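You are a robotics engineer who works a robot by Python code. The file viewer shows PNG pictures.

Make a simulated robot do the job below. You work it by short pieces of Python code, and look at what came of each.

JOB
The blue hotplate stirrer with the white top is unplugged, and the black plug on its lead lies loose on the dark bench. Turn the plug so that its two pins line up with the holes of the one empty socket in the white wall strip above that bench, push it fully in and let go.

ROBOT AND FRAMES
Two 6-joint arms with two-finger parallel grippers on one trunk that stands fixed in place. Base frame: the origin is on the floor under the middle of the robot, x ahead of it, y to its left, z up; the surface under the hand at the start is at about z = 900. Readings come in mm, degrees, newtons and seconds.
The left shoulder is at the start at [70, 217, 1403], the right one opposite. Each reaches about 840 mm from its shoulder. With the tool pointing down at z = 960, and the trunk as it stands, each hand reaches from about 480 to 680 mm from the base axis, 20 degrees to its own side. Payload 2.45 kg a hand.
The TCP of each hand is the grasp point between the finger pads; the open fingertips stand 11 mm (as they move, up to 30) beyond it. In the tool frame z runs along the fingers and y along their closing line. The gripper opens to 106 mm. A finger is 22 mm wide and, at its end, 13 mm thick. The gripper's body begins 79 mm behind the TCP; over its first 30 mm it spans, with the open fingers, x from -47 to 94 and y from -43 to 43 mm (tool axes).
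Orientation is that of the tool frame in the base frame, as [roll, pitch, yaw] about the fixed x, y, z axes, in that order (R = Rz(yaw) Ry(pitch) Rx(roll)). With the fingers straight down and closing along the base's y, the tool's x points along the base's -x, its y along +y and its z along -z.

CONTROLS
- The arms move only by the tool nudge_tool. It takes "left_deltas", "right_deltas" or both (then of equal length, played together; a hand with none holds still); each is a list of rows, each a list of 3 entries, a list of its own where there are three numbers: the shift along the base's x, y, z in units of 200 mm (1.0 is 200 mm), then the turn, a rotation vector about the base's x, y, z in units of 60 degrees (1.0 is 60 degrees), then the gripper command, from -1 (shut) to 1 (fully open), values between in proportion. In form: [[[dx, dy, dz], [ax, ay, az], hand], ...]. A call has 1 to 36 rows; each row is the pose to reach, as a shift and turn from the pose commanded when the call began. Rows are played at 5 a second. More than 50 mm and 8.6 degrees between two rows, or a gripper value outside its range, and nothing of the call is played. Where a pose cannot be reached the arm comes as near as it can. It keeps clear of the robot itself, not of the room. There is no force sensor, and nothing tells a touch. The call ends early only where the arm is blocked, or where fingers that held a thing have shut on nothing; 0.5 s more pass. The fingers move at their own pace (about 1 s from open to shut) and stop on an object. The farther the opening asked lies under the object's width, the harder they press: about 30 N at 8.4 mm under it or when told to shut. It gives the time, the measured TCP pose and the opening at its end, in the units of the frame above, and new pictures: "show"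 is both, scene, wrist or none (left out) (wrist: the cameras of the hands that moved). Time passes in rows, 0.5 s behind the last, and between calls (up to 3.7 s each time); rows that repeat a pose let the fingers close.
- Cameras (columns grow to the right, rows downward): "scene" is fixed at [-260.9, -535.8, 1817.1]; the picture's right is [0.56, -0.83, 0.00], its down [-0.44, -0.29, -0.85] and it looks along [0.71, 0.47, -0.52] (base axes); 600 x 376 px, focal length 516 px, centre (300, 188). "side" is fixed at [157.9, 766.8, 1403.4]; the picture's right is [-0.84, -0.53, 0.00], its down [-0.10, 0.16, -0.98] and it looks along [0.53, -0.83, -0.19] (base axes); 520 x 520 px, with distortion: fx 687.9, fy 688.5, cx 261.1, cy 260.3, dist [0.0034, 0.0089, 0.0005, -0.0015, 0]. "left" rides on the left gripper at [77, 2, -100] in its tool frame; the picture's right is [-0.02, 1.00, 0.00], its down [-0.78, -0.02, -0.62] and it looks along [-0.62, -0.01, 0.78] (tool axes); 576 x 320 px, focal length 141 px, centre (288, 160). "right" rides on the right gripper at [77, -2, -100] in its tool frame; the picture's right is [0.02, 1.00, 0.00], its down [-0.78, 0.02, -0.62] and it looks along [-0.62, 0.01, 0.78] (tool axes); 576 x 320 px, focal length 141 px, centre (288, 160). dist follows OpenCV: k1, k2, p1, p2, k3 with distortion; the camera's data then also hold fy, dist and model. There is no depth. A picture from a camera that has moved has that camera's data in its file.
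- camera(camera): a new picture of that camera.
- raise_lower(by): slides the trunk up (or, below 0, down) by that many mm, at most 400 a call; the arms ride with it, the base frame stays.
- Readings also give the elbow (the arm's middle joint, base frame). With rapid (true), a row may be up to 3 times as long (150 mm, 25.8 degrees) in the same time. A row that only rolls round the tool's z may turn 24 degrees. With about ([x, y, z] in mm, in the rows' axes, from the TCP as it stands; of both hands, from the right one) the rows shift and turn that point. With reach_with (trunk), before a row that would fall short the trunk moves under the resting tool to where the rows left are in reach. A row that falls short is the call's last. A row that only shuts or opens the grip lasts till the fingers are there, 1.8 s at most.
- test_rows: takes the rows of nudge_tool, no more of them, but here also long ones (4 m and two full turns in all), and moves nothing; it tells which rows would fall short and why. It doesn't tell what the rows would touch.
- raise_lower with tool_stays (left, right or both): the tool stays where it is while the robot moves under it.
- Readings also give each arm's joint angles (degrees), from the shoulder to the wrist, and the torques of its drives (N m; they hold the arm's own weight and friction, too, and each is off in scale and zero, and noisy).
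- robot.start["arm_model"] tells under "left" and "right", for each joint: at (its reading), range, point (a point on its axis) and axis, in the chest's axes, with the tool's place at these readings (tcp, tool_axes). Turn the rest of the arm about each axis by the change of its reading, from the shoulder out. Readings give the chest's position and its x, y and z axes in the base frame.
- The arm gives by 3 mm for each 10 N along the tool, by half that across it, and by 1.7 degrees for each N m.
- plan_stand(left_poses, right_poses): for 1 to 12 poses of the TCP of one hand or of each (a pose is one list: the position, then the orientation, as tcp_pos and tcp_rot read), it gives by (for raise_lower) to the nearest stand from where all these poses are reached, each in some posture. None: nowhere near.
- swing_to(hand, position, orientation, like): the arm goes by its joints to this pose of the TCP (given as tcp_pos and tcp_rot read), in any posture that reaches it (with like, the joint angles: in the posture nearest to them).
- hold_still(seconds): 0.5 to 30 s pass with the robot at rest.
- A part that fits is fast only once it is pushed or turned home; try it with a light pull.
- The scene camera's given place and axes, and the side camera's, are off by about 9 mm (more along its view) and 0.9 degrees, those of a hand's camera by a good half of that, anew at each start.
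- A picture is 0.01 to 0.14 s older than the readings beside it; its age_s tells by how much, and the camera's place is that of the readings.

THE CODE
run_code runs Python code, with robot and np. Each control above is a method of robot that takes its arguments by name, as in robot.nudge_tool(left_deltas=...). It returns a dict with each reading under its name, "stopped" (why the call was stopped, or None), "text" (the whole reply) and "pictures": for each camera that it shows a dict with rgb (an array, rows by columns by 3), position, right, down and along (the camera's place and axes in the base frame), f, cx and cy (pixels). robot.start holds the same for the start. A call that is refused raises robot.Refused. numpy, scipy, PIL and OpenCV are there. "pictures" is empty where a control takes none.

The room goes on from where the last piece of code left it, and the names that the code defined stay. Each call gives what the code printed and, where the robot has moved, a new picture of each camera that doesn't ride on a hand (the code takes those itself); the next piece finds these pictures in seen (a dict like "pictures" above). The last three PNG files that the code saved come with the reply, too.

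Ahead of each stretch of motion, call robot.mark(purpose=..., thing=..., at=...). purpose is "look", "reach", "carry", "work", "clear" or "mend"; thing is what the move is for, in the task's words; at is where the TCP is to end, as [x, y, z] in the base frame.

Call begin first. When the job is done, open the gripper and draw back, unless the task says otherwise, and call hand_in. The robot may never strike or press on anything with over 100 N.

Request:
begin()

```text
The code runs in /workdir/runs/start0.
t: 0.0
left_tcp_pos: [403.0, 339.1, 1348.0]
left_tcp_rot: [180.0, -0.1, -179.9]
left_width: 106.0
left_joint angles: [2.7, 140.8, 0.0, 114.5, 138.9, -73.8, 15.8]
left_joint torques: [5.29, 8.43, -0.22, -4.09, 0.07, -0.07, 0.1]
left_elbow: [89.4, 404.0, 1633.6]
right_tcp_pos: [641.6, -216.1, 1151.7]
right_tcp_rot: [-180.0, 0.0, 180.0]
right_width: 105.7
right_joint angles: [55.8, 0.0, 0.0, 59.3, 0.0, -115.1, 0.0]
right_joint torques: [15.54, 1.78, -0.77, 8.88, 0.24, 0.2, -0.13]
right_elbow: [331.5, -216.3, 1262.7]
trunk travel left (down, up): [-876.0, 64.0]
chest position: [4.5, 1.6, 1402.5]
chest axes: [[1.0, 0.0, -0.0031], [0.0, 1.0, -0.0007], [0.0031, 0.0007, 1.0]]
at 0 s; pictures: scene, side
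```

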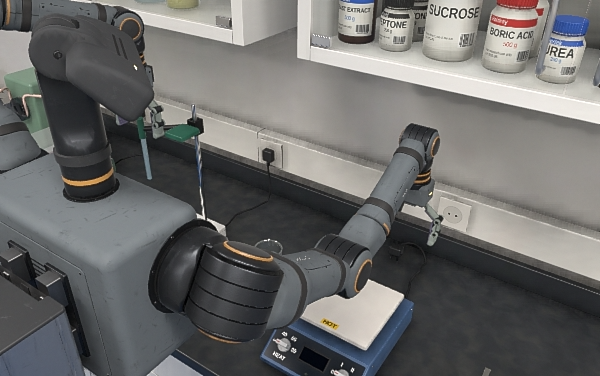

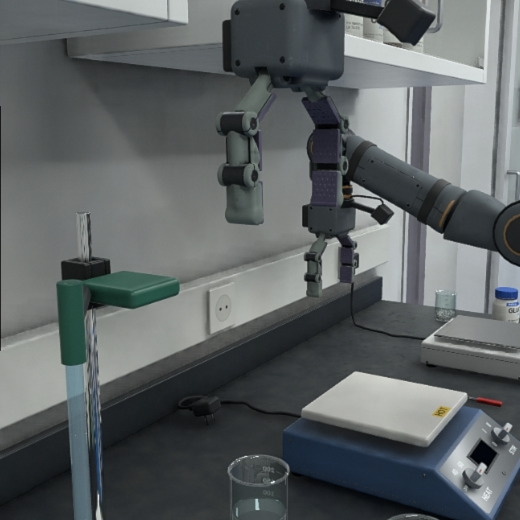

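```python
from PIL import Image
import cv2, json
print(robot.start.keys())
print(robot.start['arm_model'])
P={}
for c in ['scene','side','right','left']:
    r=robot.camera(camera=c)
    p=r['pictures'][c]; P[c]=p
    print(c,{k:v for k,v in p.items() if k!='rgb'})
def save(p,name,box=None,s=3):
    im=Image.fromarray(np.asarray(p['rgb']).astype(np.uint8))
    if box: im=im.crop(box)
    im=im.resize((int(im.width*s),int(im.height*s)),Image.LANCZOS); im.save(name)
save(P['right'],'r.png',s=2.5)
save(P['scene'],'sc.png',(330,160,530,320),5)
save(P['side'],'si.png',(150,260,350,460),5)
```

```text
dict_keys(['stopped', 'text', 't', 'left_tcp_pos', 'left_tcp_rot', 'left_width', 'left_joint angles', 'left_joint torques', 'left_elbow', 'right_tcp_pos', 'right_tcp_rot', 'right_width', 'right_joint angles', 'right_joint torques', 'right_elbow', 'trunk travel left (down, up)', 'chest position', 'chest axes', 'pictures', 'arm_model'])
{'left': {'at': [2.73, 140.81, 0.0, 114.54, 138.87, -73.79, 15.85], 'range': [[-66.0, 170.0], [-23.0, 147.0], [0.0, 0.0], [2.0, 144.0], [-164.0, 164.0], [-115.0, 55.0], [-172.0, 172.0]], 'point': [[65.6, 146.7, 0.8], [65.6, 215.7, 0.8], [62.1, 272.1, 69.9], [83.4, 403.6, 232.8], [190.0, 393.5, 225.8], [392.8, 336.0, 165.5], [393.0, 336.1, 110.5]], 'axis': [[0.0, -1.0, -0.0007], [0.9987, 0.0, 0.0508], [0.0, 0.0, 0.0], [0.0321, 0.7755, -0.6305], [-0.9249, 0.2622, 0.2754], [-0.2735, -0.9619, -0.0024], [-0.0043, -0.0013, 1.0]], 'slides': [False, False, False, False, False, False, False], 'tcp': [393.7, 336.3, -51.5], 'tool_axes': [[-1.0, 0.0004, -0.0043], [0.0004, 1.0, 0.0013], [0.0043, 0.0013, -1.0]]}, 'right': {'at': [55.85, 0.0, 0.0, 59.33, -0.01, -115.06, 0.0], 'range': [[-66.0, 170.0], [-23.0, 147.0], [0.0, 0.0], [2.0, 144.0], [-164.0, 164.0], [-115.0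, 55.0], [-172.0, 172.0]], 'point': [[65.6, -148.6, 0.5], [65.6, -217.6, 0.5], [139.6, -217.6, -49.4], [328.9, -217.5, -141.3], [434.8, -217.5, -123.8], [632.9, -217.6, -29.9], [633.2, -217.6, -84.9]], 'axis': [[0.0, -1.0, -0.0007], [-0.5588, 0.0006, -0.8293], [0.0, 0.0, 0.0], [0.0, -1.0, -0.0007], [0.9036, -0.0003, 0.4283], [0.0, -1.0, -0.0006], [0.0052, 0.0006, -1.0]], 'slides': [False, False, False, False, False, False, False], 'tcp': [634.1, -217.5, -246.9], 'tool_axes': [[-1.0, 0.0, -0.0052], [0.0, 1.0, 0.0006], [0.0052, 0.0006, -1.0]]}}
scene {'position': array([-260.9, -535.8, 1817.1]), 'right': array([ 0.5575, -0.8302,  0.    ]), 'down': array([-0.4356, -0.2925, -0.8513]), 'along': array([ 0.7067,  0.4746, -0.5247]), 'f': 516.5, 'cx': 300.0, 'cy': 188.0, 'age_s': 0.041}
side {'position': array([ 157.9,  766.8, 1403.4]), 'right': array([-0.8449, -0.5349,  0.    ]), 'down': array([-0.1025,  0.1619, -0.9815]), 'along': array([ 0.525 , -0.8292, -0.1916]), 'f': 687.9, 'cx': 261.1, 'cy': 260.3, 'fy': 688.5, 'dist': array([ 0.0034,  0.0089,  0.0005, -0.0015,  0.    ]), 'model': 'radial', 'age_s': 0.049}
right {'position': array([ 565.8, -218.2, 1251.3]), 'right': array([-2.160e-02,  9.998e-01, -3.000e-04]), 'down': array([0.7843, 0.0171, 0.6202]), 'along': array([ 0.62  ,  0.0132, -0.7845]), 'f': 141.1, 'cx': 288.0, 'cy': 160.0, 'age_s': 0.05}
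left {'position': array([ 324.6,  339.9, 1447.3]), 'right': array([ 1.970e-02,  9.998e-01, -8.000e-04]), 'down': array([ 0.7844, -0.015 ,  0.6201]), 'along': array([ 0.6199, -0.0128, -0.7845]), 'f': 141.1, 'cx': 288.0, 'cy': 160.0, 'age_s': 0.047}
at 0 s; pictures: r.png, sc.png, si.png
```

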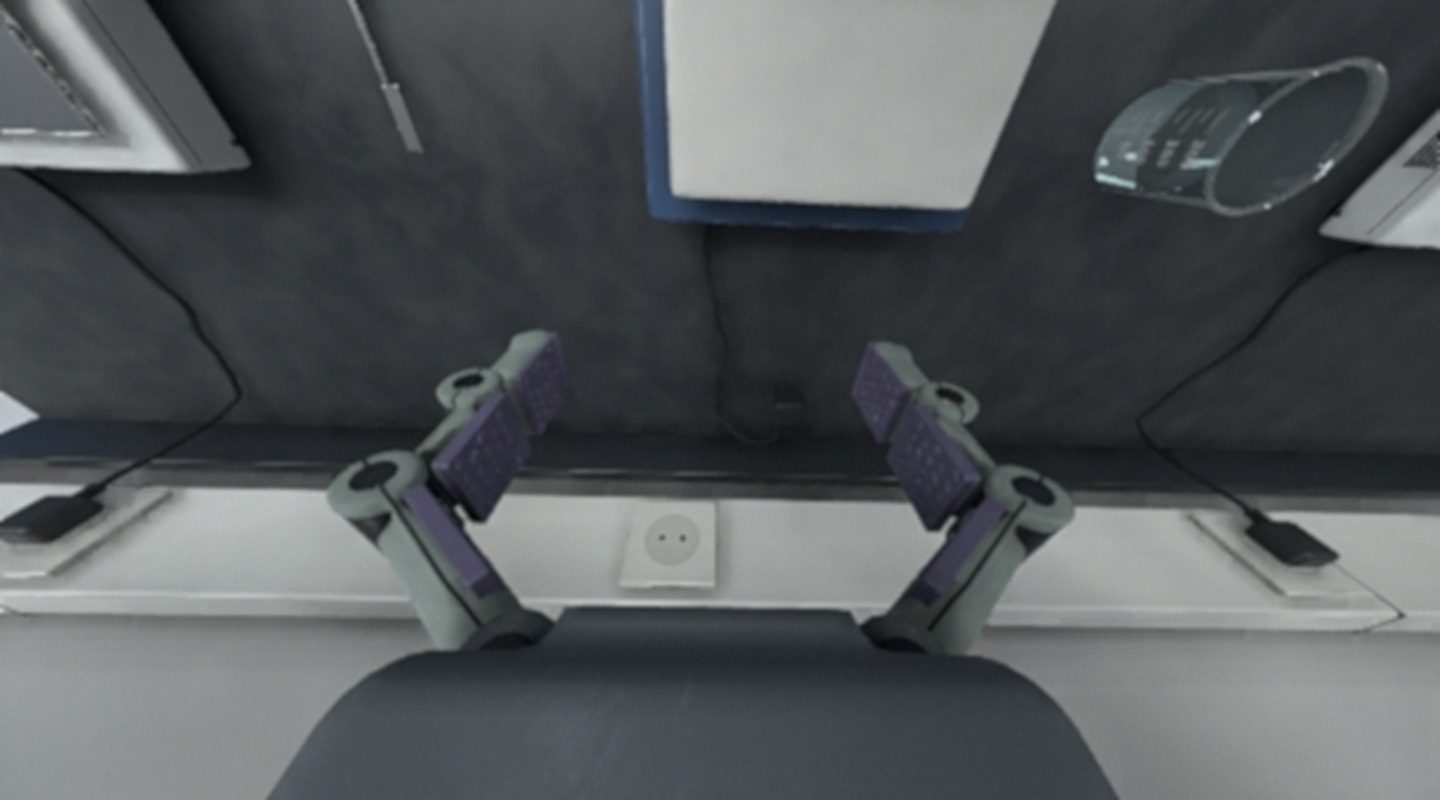

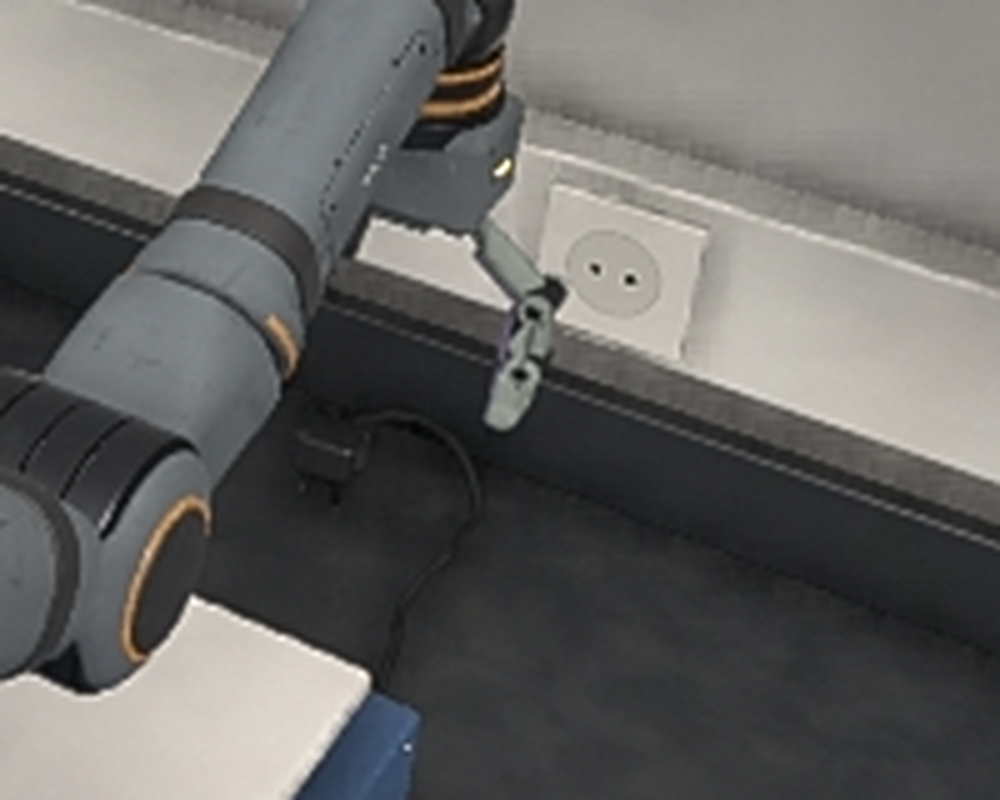

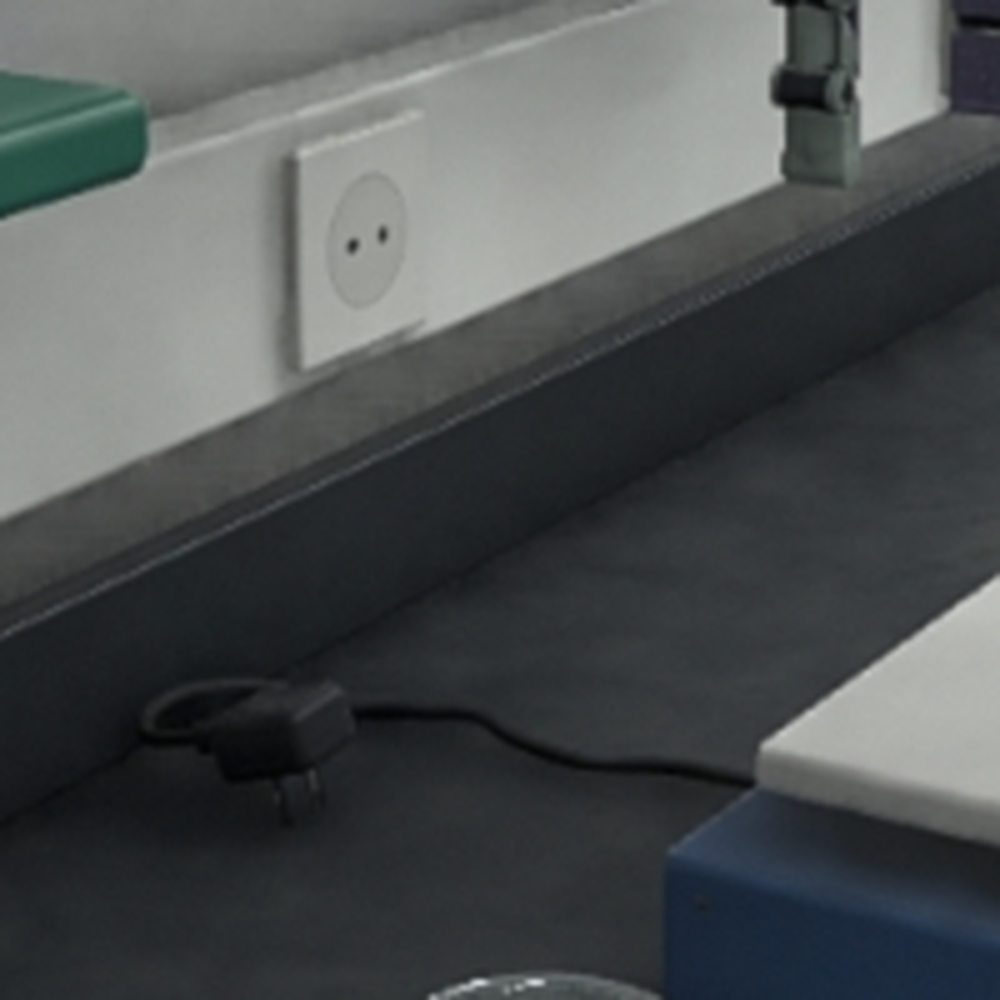

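```python
def avg(c,n=8):
    a=[]
    for i in range(n):
        p=robot.camera(camera=c)['pictures'][c]; a.append(np.asarray(p['rgb']).astype(float))
    p=dict(p); p['rgb']=np.mean(a,0); p['sd']=np.std(a,0).mean(); return p
def crop(p,box,s=8,g=1.0,lo=0,hi=255,grid=0):
    a=np.asarray(p['rgb']).astype(np.float32)[box[1]:box[3],box[0]:box[2]]
    a=cv2.resize(a,None,fx=s,fy=s,interpolation=cv2.INTER_CUBIC)
    a=(np.clip((a-lo)/(hi-lo),0,1)**g*255).astype(np.uint8)
    a=np.ascontiguousarray(a)
    if grid:
        for u in range((box[0]//grid+1)*grid,box[2],grid):
            x=int((u-box[0]+.5)*s); cv2.line(a,(x,0),(x,10),(255,255,0),1); cv2.putText(a,str(u),(x-12,24),0,.4,(255,255,0),1)
        for v in range((box[1]//grid+1)*grid,box[3],grid):
            y=int((v-box[1]+.5)*s); cv2.line(a,(0,y),(10,y),(255,255,0),1); cv2.putText(a,str(v),(12,y+4),0,.4,(255,255,0),1)
    return a
def sv(a,n): Image.fromarray(a).save(n)
A0={c:avg(c,12) for c in ['scene','side','right','left']}
print({c:A0[c]['sd'] for c in A0})
sv(crop(A0['side'],(170,380,240,435),14,0.8,10,90,10),'a.png')
sv(crop(A0['scene'],(378,230,438,275),16,0.8,20,100,10),'b.png')
sv(crop(A0['right'],(280,140,340,190),16,0.8,20,90,10),'c.png')
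```

```text
{'scene': np.float64(0.7251485603956067), 'side': np.float64(0.7164654536525088), 'right': np.float64(3.521398567285124), 'left': np.float64(3.448410873297211)}
at 0 s; pictures: a.png, b.png, c.png
```

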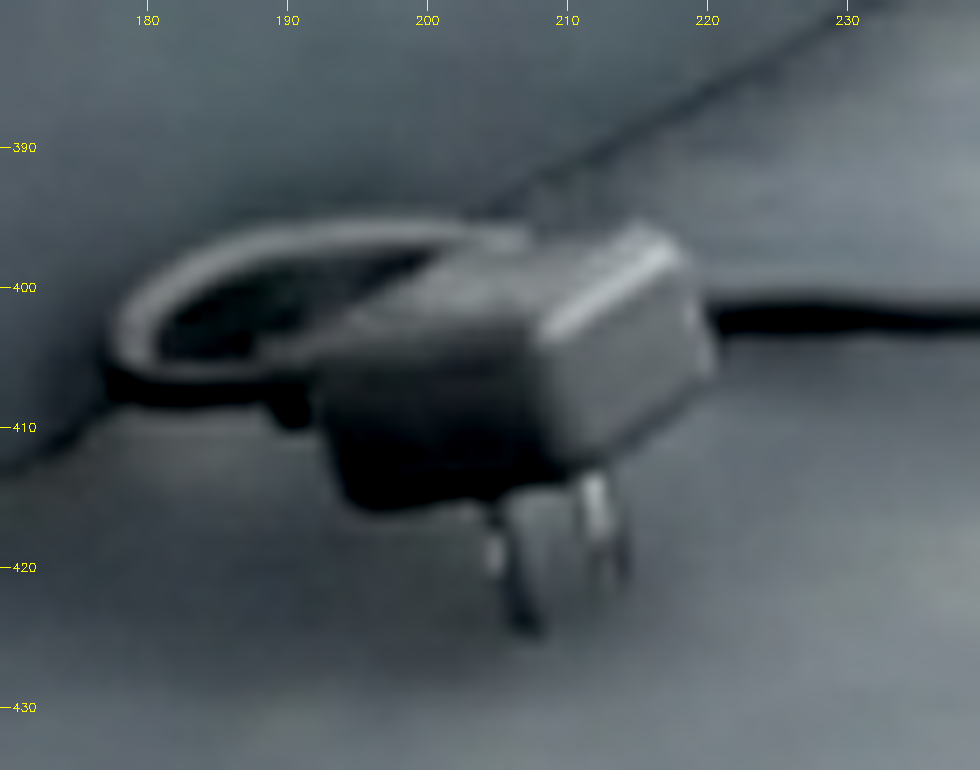

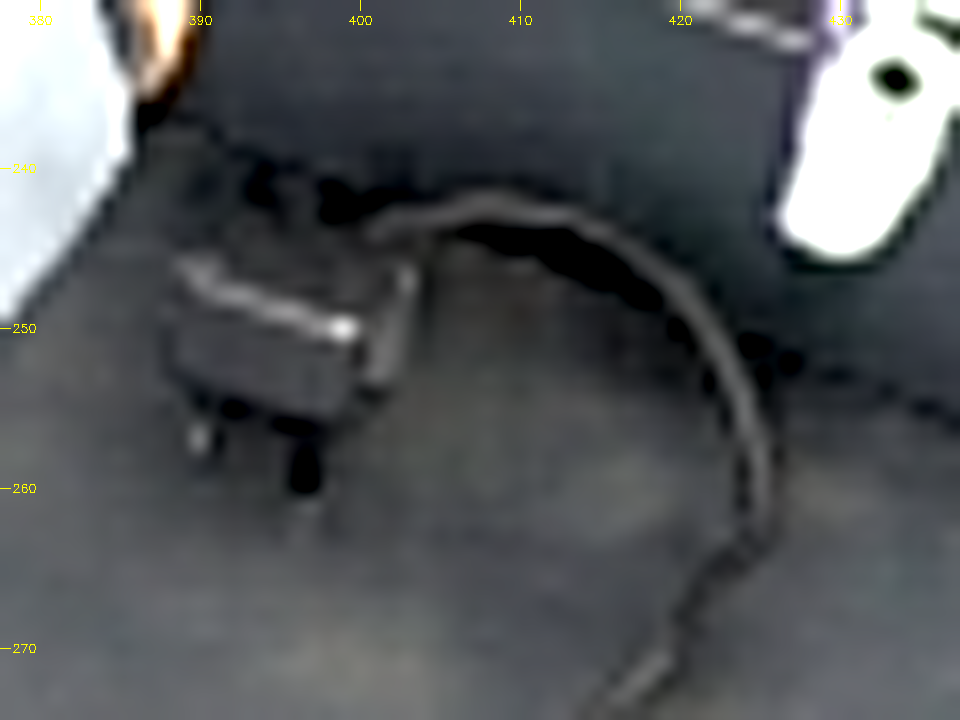

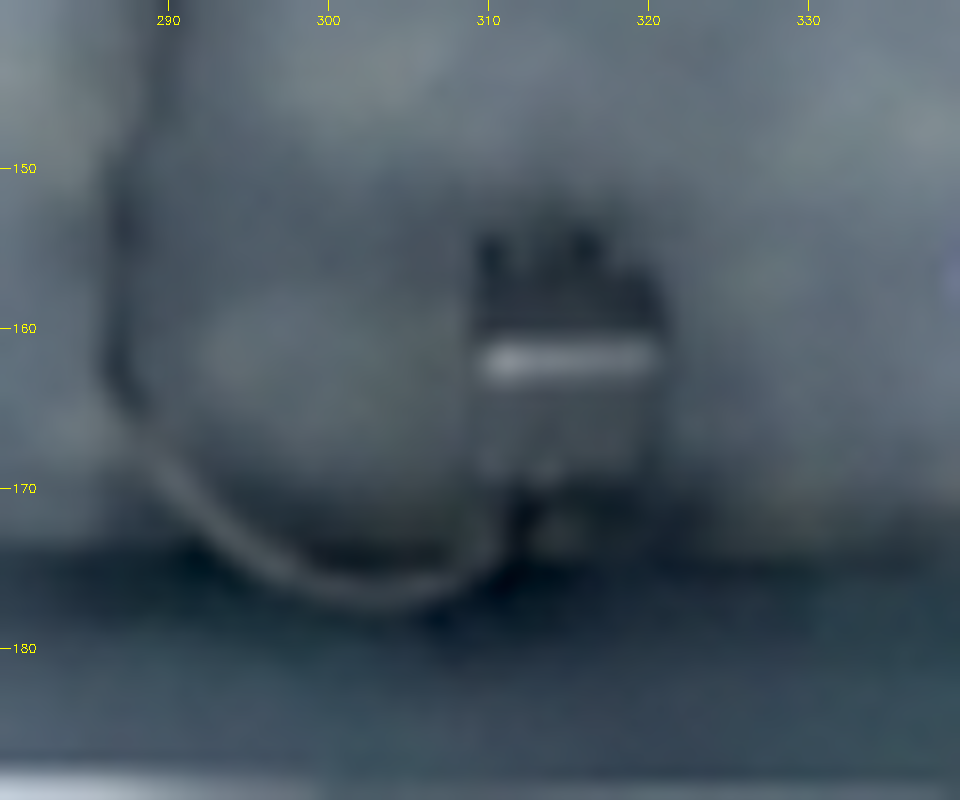

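```python
sv(crop(A0['scene'],(245,128,305,188),16,0.6,0,255,10),'a.png')
sv(np.vstack([crop(A0['right'],(0,175,90,245),10,0.6,0,255,10),crop(A0['right'],(470,185,560,245),10,0.6,0,255,10)]),'b.png')
sv(crop(A0['left'],(0,0,576,320),2.5,0.7,0,255,50),'c.png')
```

```text
at 0 s; pictures: a.png, b.png, c.png
```

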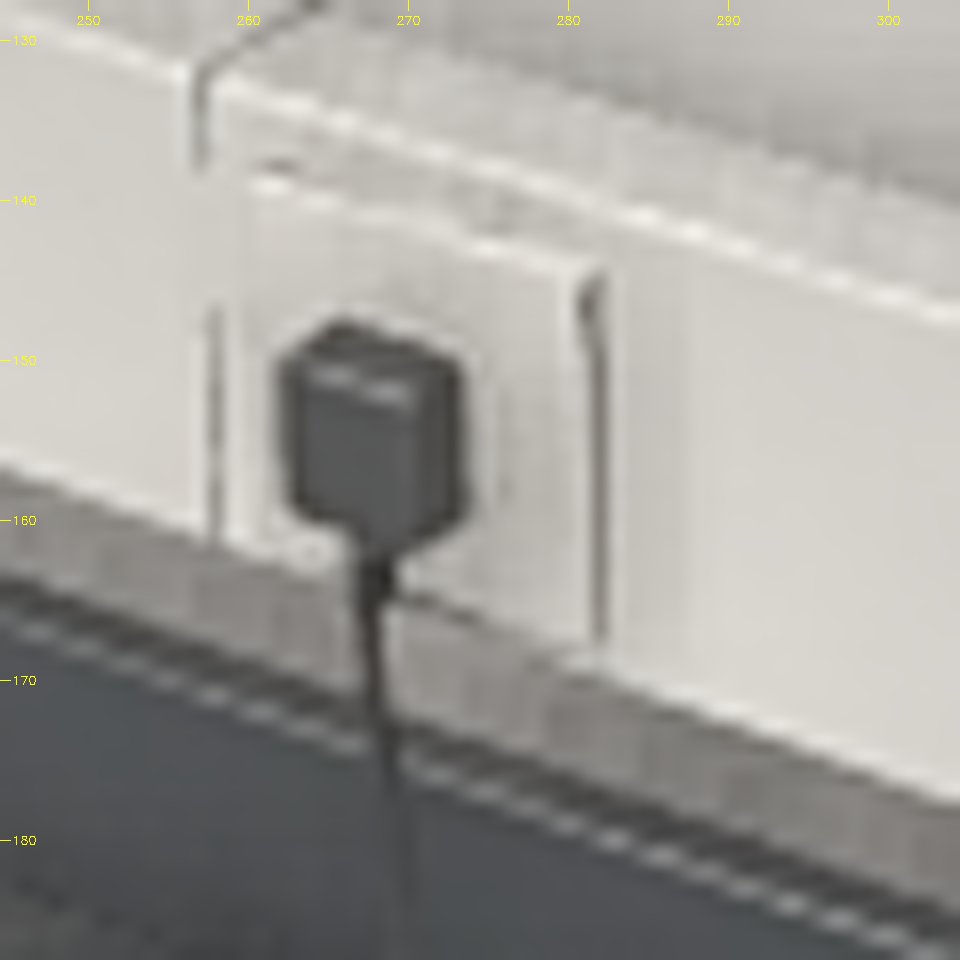

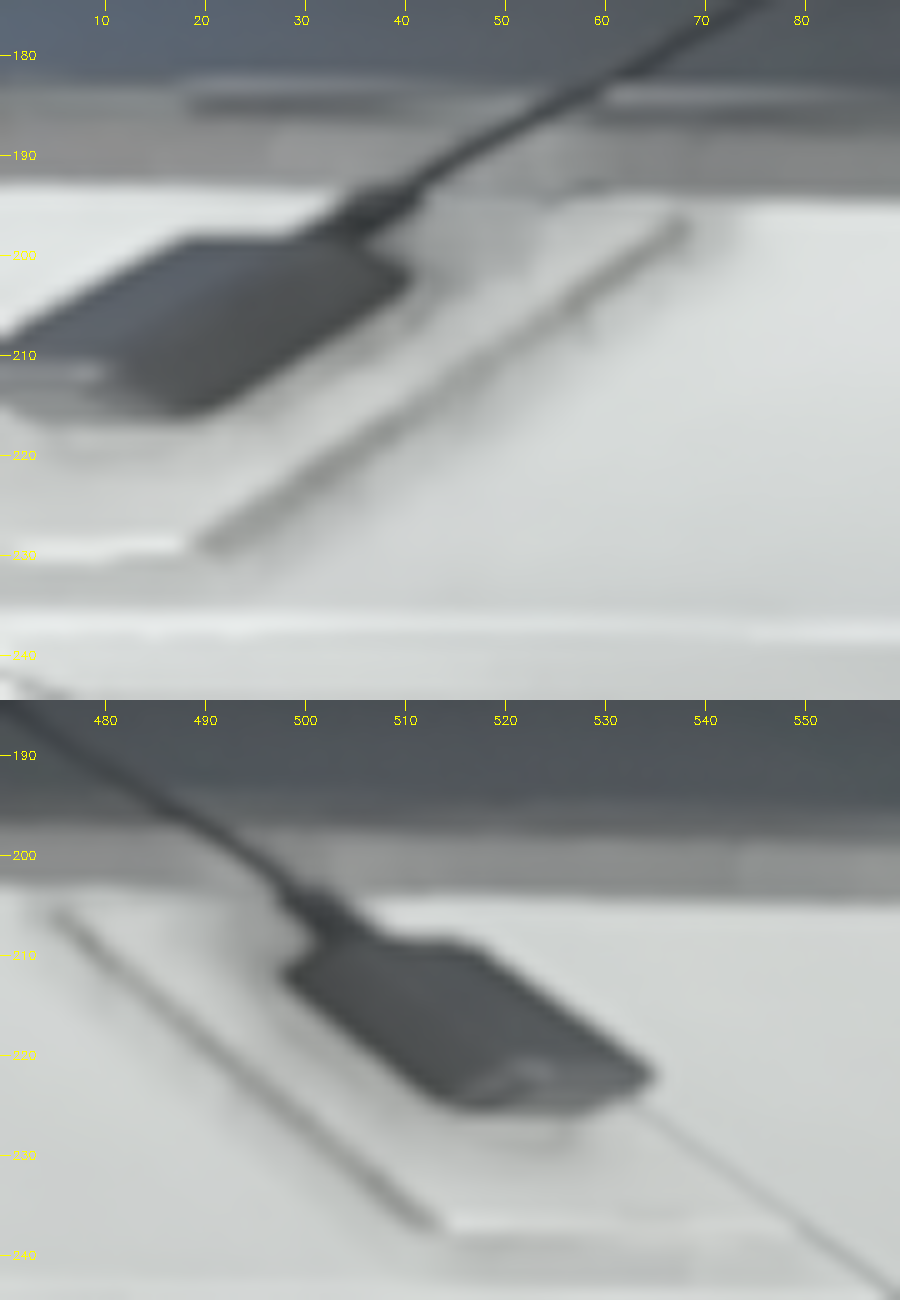

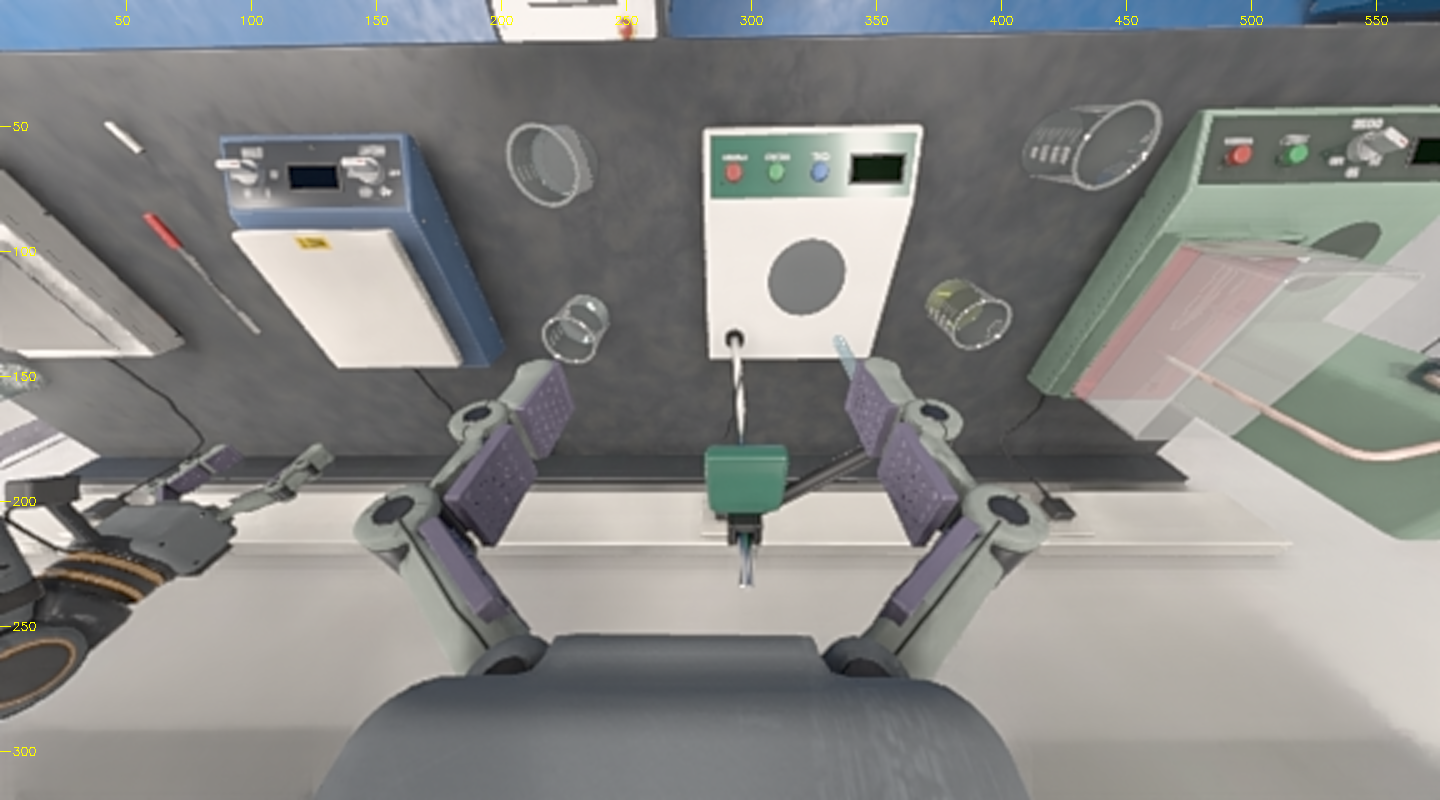

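```python
sv(crop(A0['side'],(198,275,248,340),14,1,60,200,10),'a.png')
sv(crop(A0['scene'],(428,188,483,240),16,1,80,240,10),'b.png')
sv(crop(A0['right'],(240,192,296,244),16,1,80,220,10),'c.png')
```

```text
at 0 s; pictures: a.png, b.png, c.png
```

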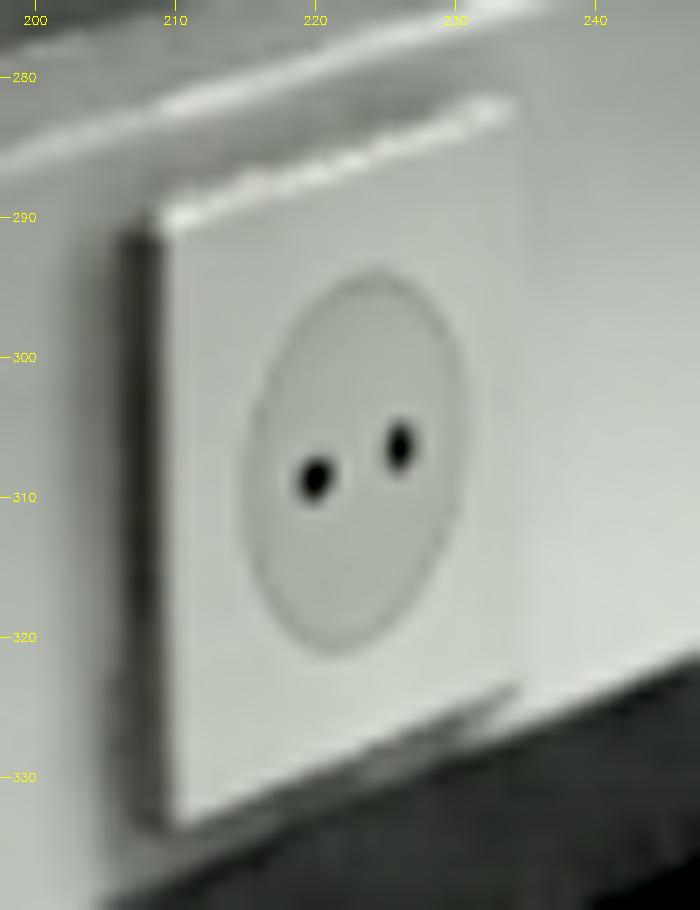

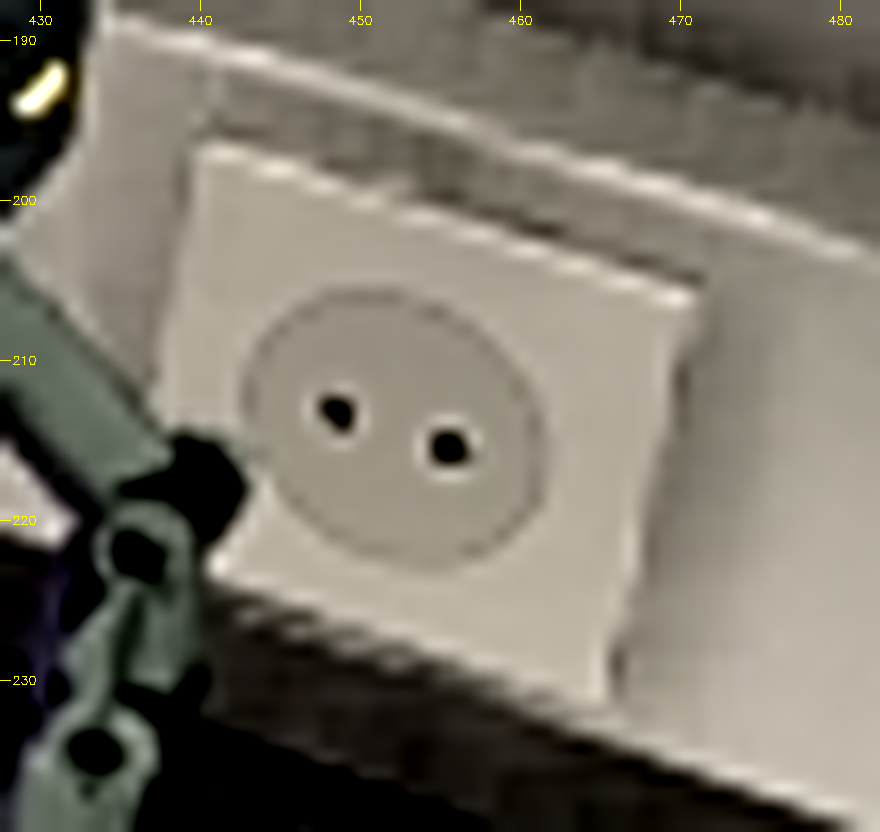

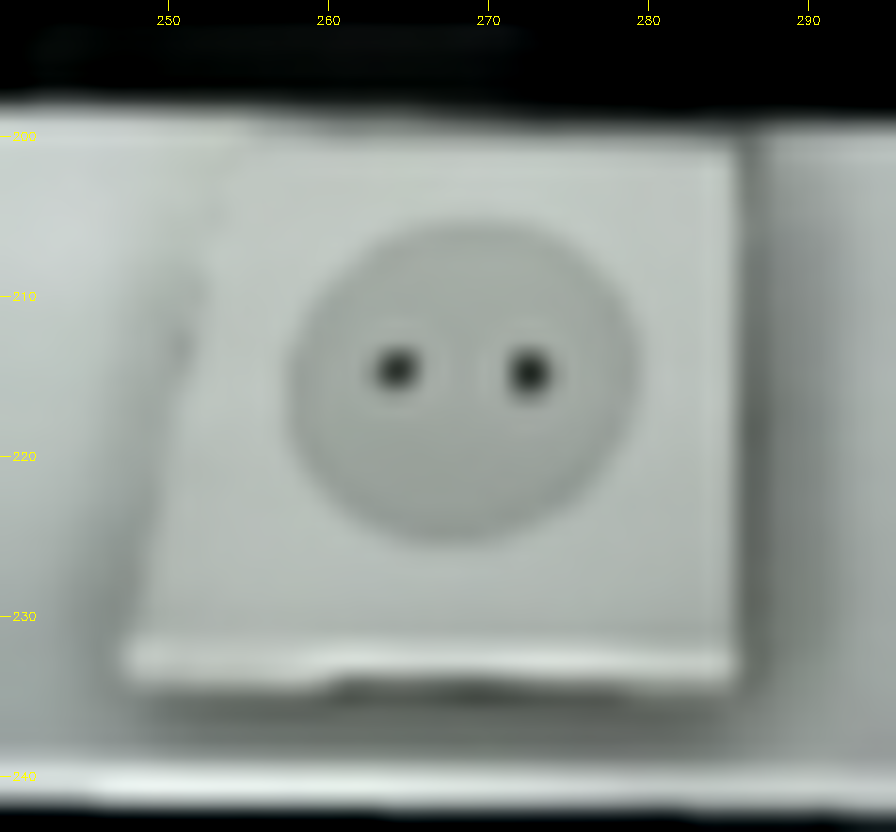

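```python
from scipy.spatial.transform import Rotation as Ro
from scipy.optimize import least_squares
np.set_printoptions(precision=2,suppress=True,linewidth=150)
# pixel index coordinates (centre of pixel i = i); principal point cx-0.5
def ray(p,u,v):
    d=p['right']*(u+.5-p['cx'])/p['f']+p['down']*(v+.5-p['cy'])/p.get('fy',p['f'])+p['along']
    return np.array(p['position']),d/np.linalg.norm(d)
def proj(p,X):
    d=np.asarray(X,float)-p['position']; z=d@p['along']
    x=d@p['right']/z; y=d@p['down']/z
    if 'dist' in p:
        k1,k2,p1,p2,k3=p['dist']; r2=x*x+y*y; k=1+k1*r2+k2*r2*r2
        x,y=x*k+2*p1*x*y+p2*(r2+2*x*x), y*k+p1*(r2+2*y*y)+2*p2*x*y
    return np.stack([x*p['f']+p['cx']-.5,y*p.get('fy',p['f'])+p['cy']-.5],-1)
def tri(obs):
    A=np.zeros((3,3));b=np.zeros(3)
    for p,u,v in obs:
        o,d=ray(p,u,v);M=np.eye(3)-np.outer(d,d);A+=M;b+=M@o
    X=np.linalg.solve(A,b)
    return X,[proj(p,X)-[u,v] for p,u,v in obs]
def onpl(p,u,v,ax,val):
    o,d=ray(p,u,v); return o+d*(val-o[ax])/d[ax]
sc,si,rr,ll=A0['scene'],A0['side'],A0['right'],A0['left']
print('holeL',tri([(sc,448.5,213.3),(si,220,308.7),(rr,272.5,214.8)]))
print('holeR',tri([(sc,455.5,215.5),(si,226.1,306.4),(rr,264.3,214.6)]))
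print('pinL',tri([(sc,389.8,258.3),(si,207.2,424.5),(rr,316,154.3)]))
print('pinR',tri([(sc,396.5,260.8),(si,213.6,421.3),(rr,310,154.3)]))
print('topL',tri([(sc,389.3,246),(si,208.5,403),(rr,320,161.7)]))
print('topR',tri([(sc,399.5,250),(si,217,397.5),(rr,310,162)]))
print('plate backL',tri([(si,302,410),(rr,387,83),(ll,184,145)]))
print('plate backR',tri([(sc,404.5,294.5),(si,356,372),(rr,268.5,78),(ll,134,146)]))
for u in (100,288,330,480): print('bench back',onpl(rr,u,170+u/576*8,2,900))
print('shelf',tri([(si,486,82),(si,486,82.1)]))
for x in (600,650,700): print(x,onpl(sc,310,58,0,x),onpl(sc,599,125,0,x),onpl(si,486,82,0,x))
sv(crop(sc,(0,0,600,376),2.5,0.8,0,255,50),'a.png')
sv(crop(si,(0,0,520,520),2.2,0.8,0,255,50),'b.png')
sv(crop(rr,(0,0,576,320),2.5,0.7,0,255,50),'c.png')
```

```text
holeL (array([ 880.79, -242.78, 1063.67]), [array([ 2.43, -3.32]), array([2.61, 2.63]), array([ 2.08, -1.59])])
holeR (array([ 879.96, -261.88, 1064.14]), [array([ 2.53, -3.2 ]), array([2.76, 2.48]), array([ 2.35, -1.49])])
pinL (array([ 823.6 , -119.83,  893.58]), [array([ 2.16, -2.29]), array([1.98, 3.5 ]), array([ 1.17, -0.54])])
pinR (array([ 824.6, -139.1,  892.5]), [array([ 1.9 , -2.22]), array([1.74, 3.11]), array([ 0.94, -0.6 ])])
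topL (array([ 818.29, -115.89,  936.83]), [array([ 1.99, -1.75]), array([1.48, 2.7 ]), array([ 1.3 , -0.54])])
topR (array([ 820.93, -144.89,  935.47]), [array([ 1.86, -2.19]), array([1.73, 2.96]), array([ 1.04, -0.6 ])])
plate backL (array([606.34, -56.96, 997.22]), [array([1.18, 1.42]), array([ 0.39, -0.11]), array([-0.01,  0.69])])
plate backR (array([ 604.61, -247.15,  994.5 ]), [array([ 1.29, -2.48]), array([2.89, 2.03]), array([0.38, 0.45]), array([ 0.63, -0.27])])
bench back [ 908.91 -848.92  900.  ]
bench back [ 907.23 -209.18  900.  ]
bench back [906.85 -63.57 900.  ]
bench back [905.46 464.78 900.  ]
shelf (array([ 157.9,  766.8, 1403.4]), [array([-0.27,  0.15]), array([-0.27,  0.05])])
600 [ 600.     16.86 1493.18] [ 600.   -513.07 1481.79] [ 600.   -917.52 1502.99]
650 [ 650.     48.96 1474.37] [ 650.   -511.75 1462.32] [  650.   -1108.01  1514.26]
700 [ 700.     81.06 1455.56] [ 700.   -510.43 1442.85] [  700.   -1298.5   1525.52]
at 0 s; pictures: a.png, b.png, c.png
```

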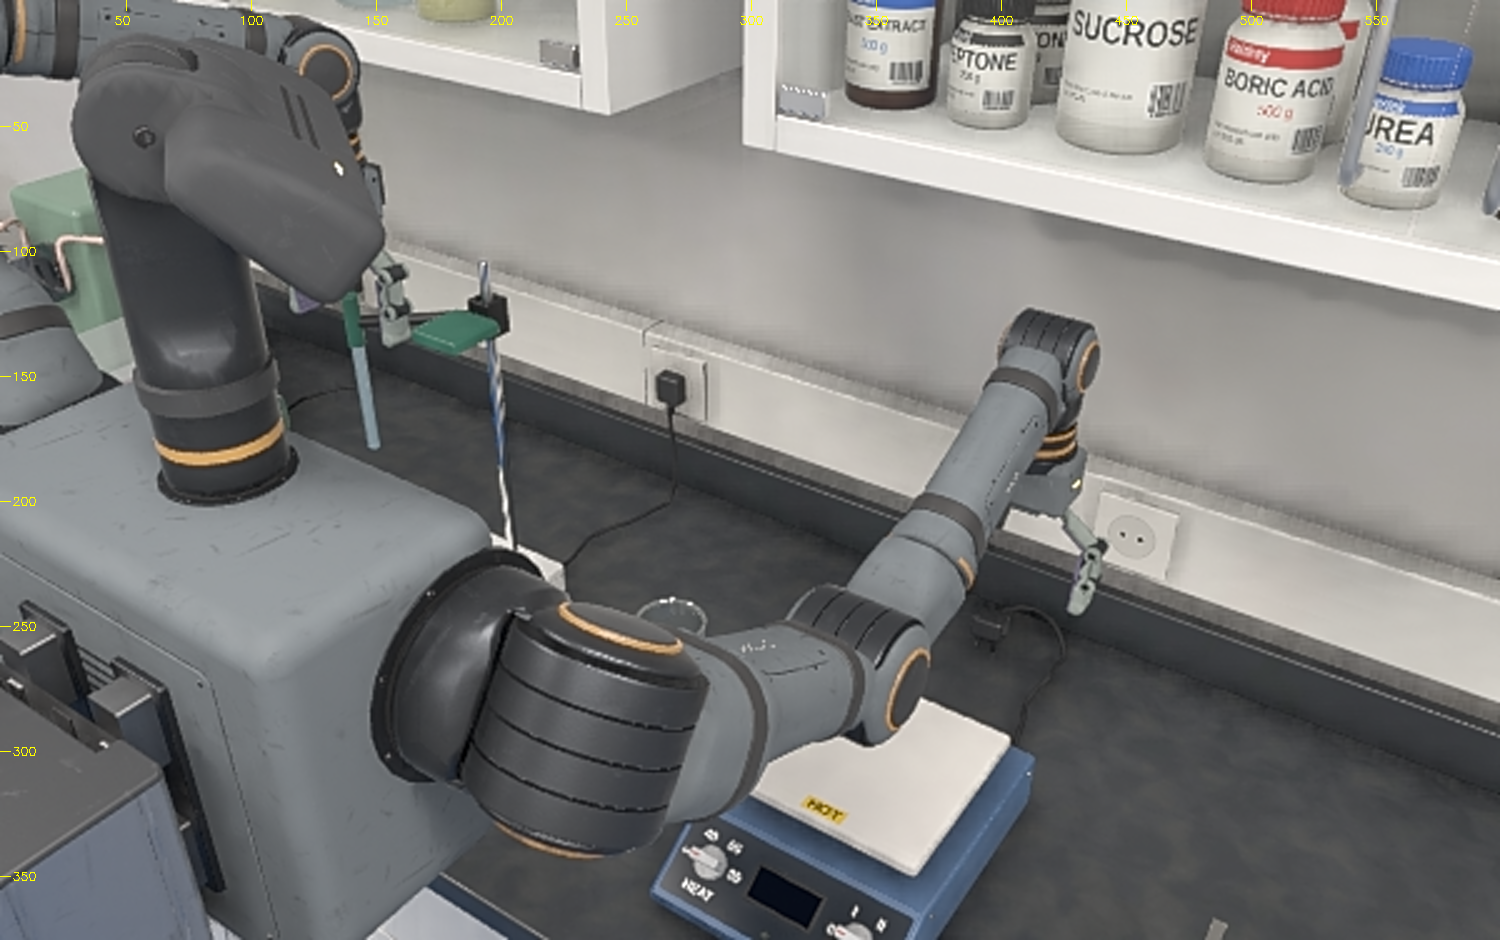

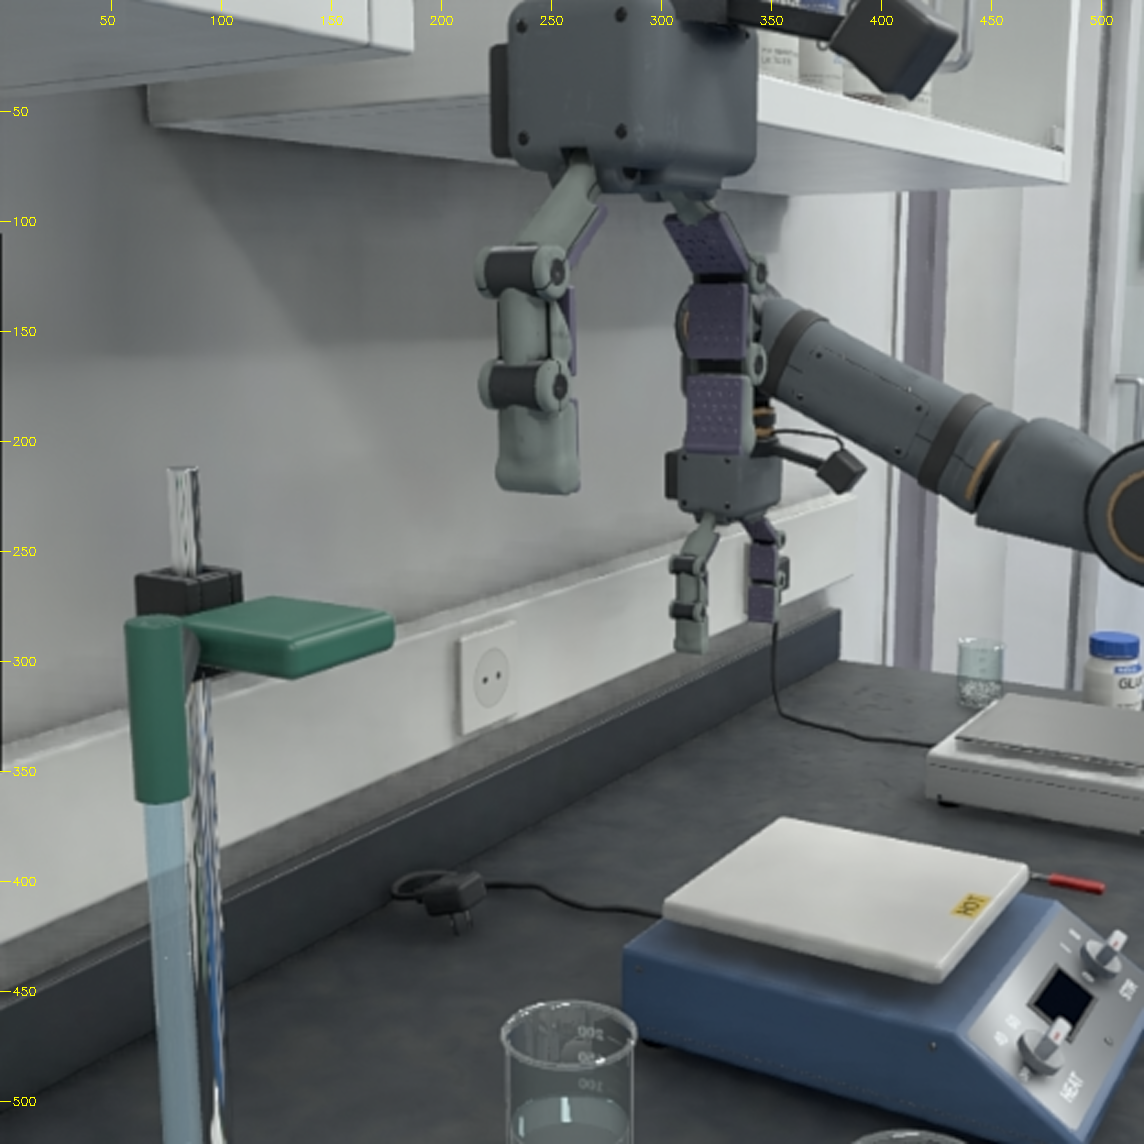

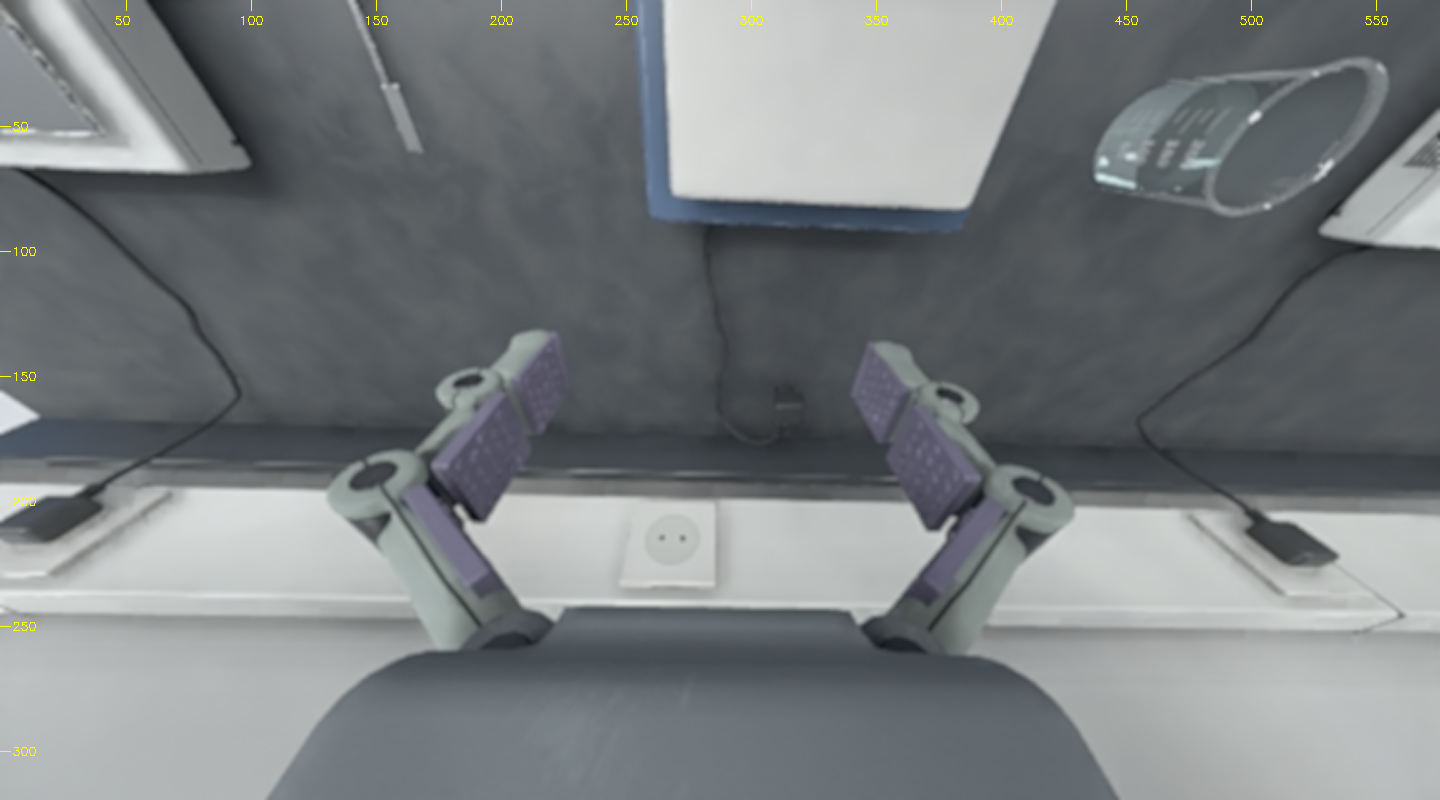

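```python
sv(crop(si,(290,185,400,305),9,0.7,0,255,10),'a.png')
sv(crop(si,(270,360,520,520),6,0.8,0,255,10),'b.png')
sv(crop(sc,(250,225,510,376),6,0.8,0,255,10),'c.png')
```

```text
at 0 s; pictures: a.png, b.png, c.png
```

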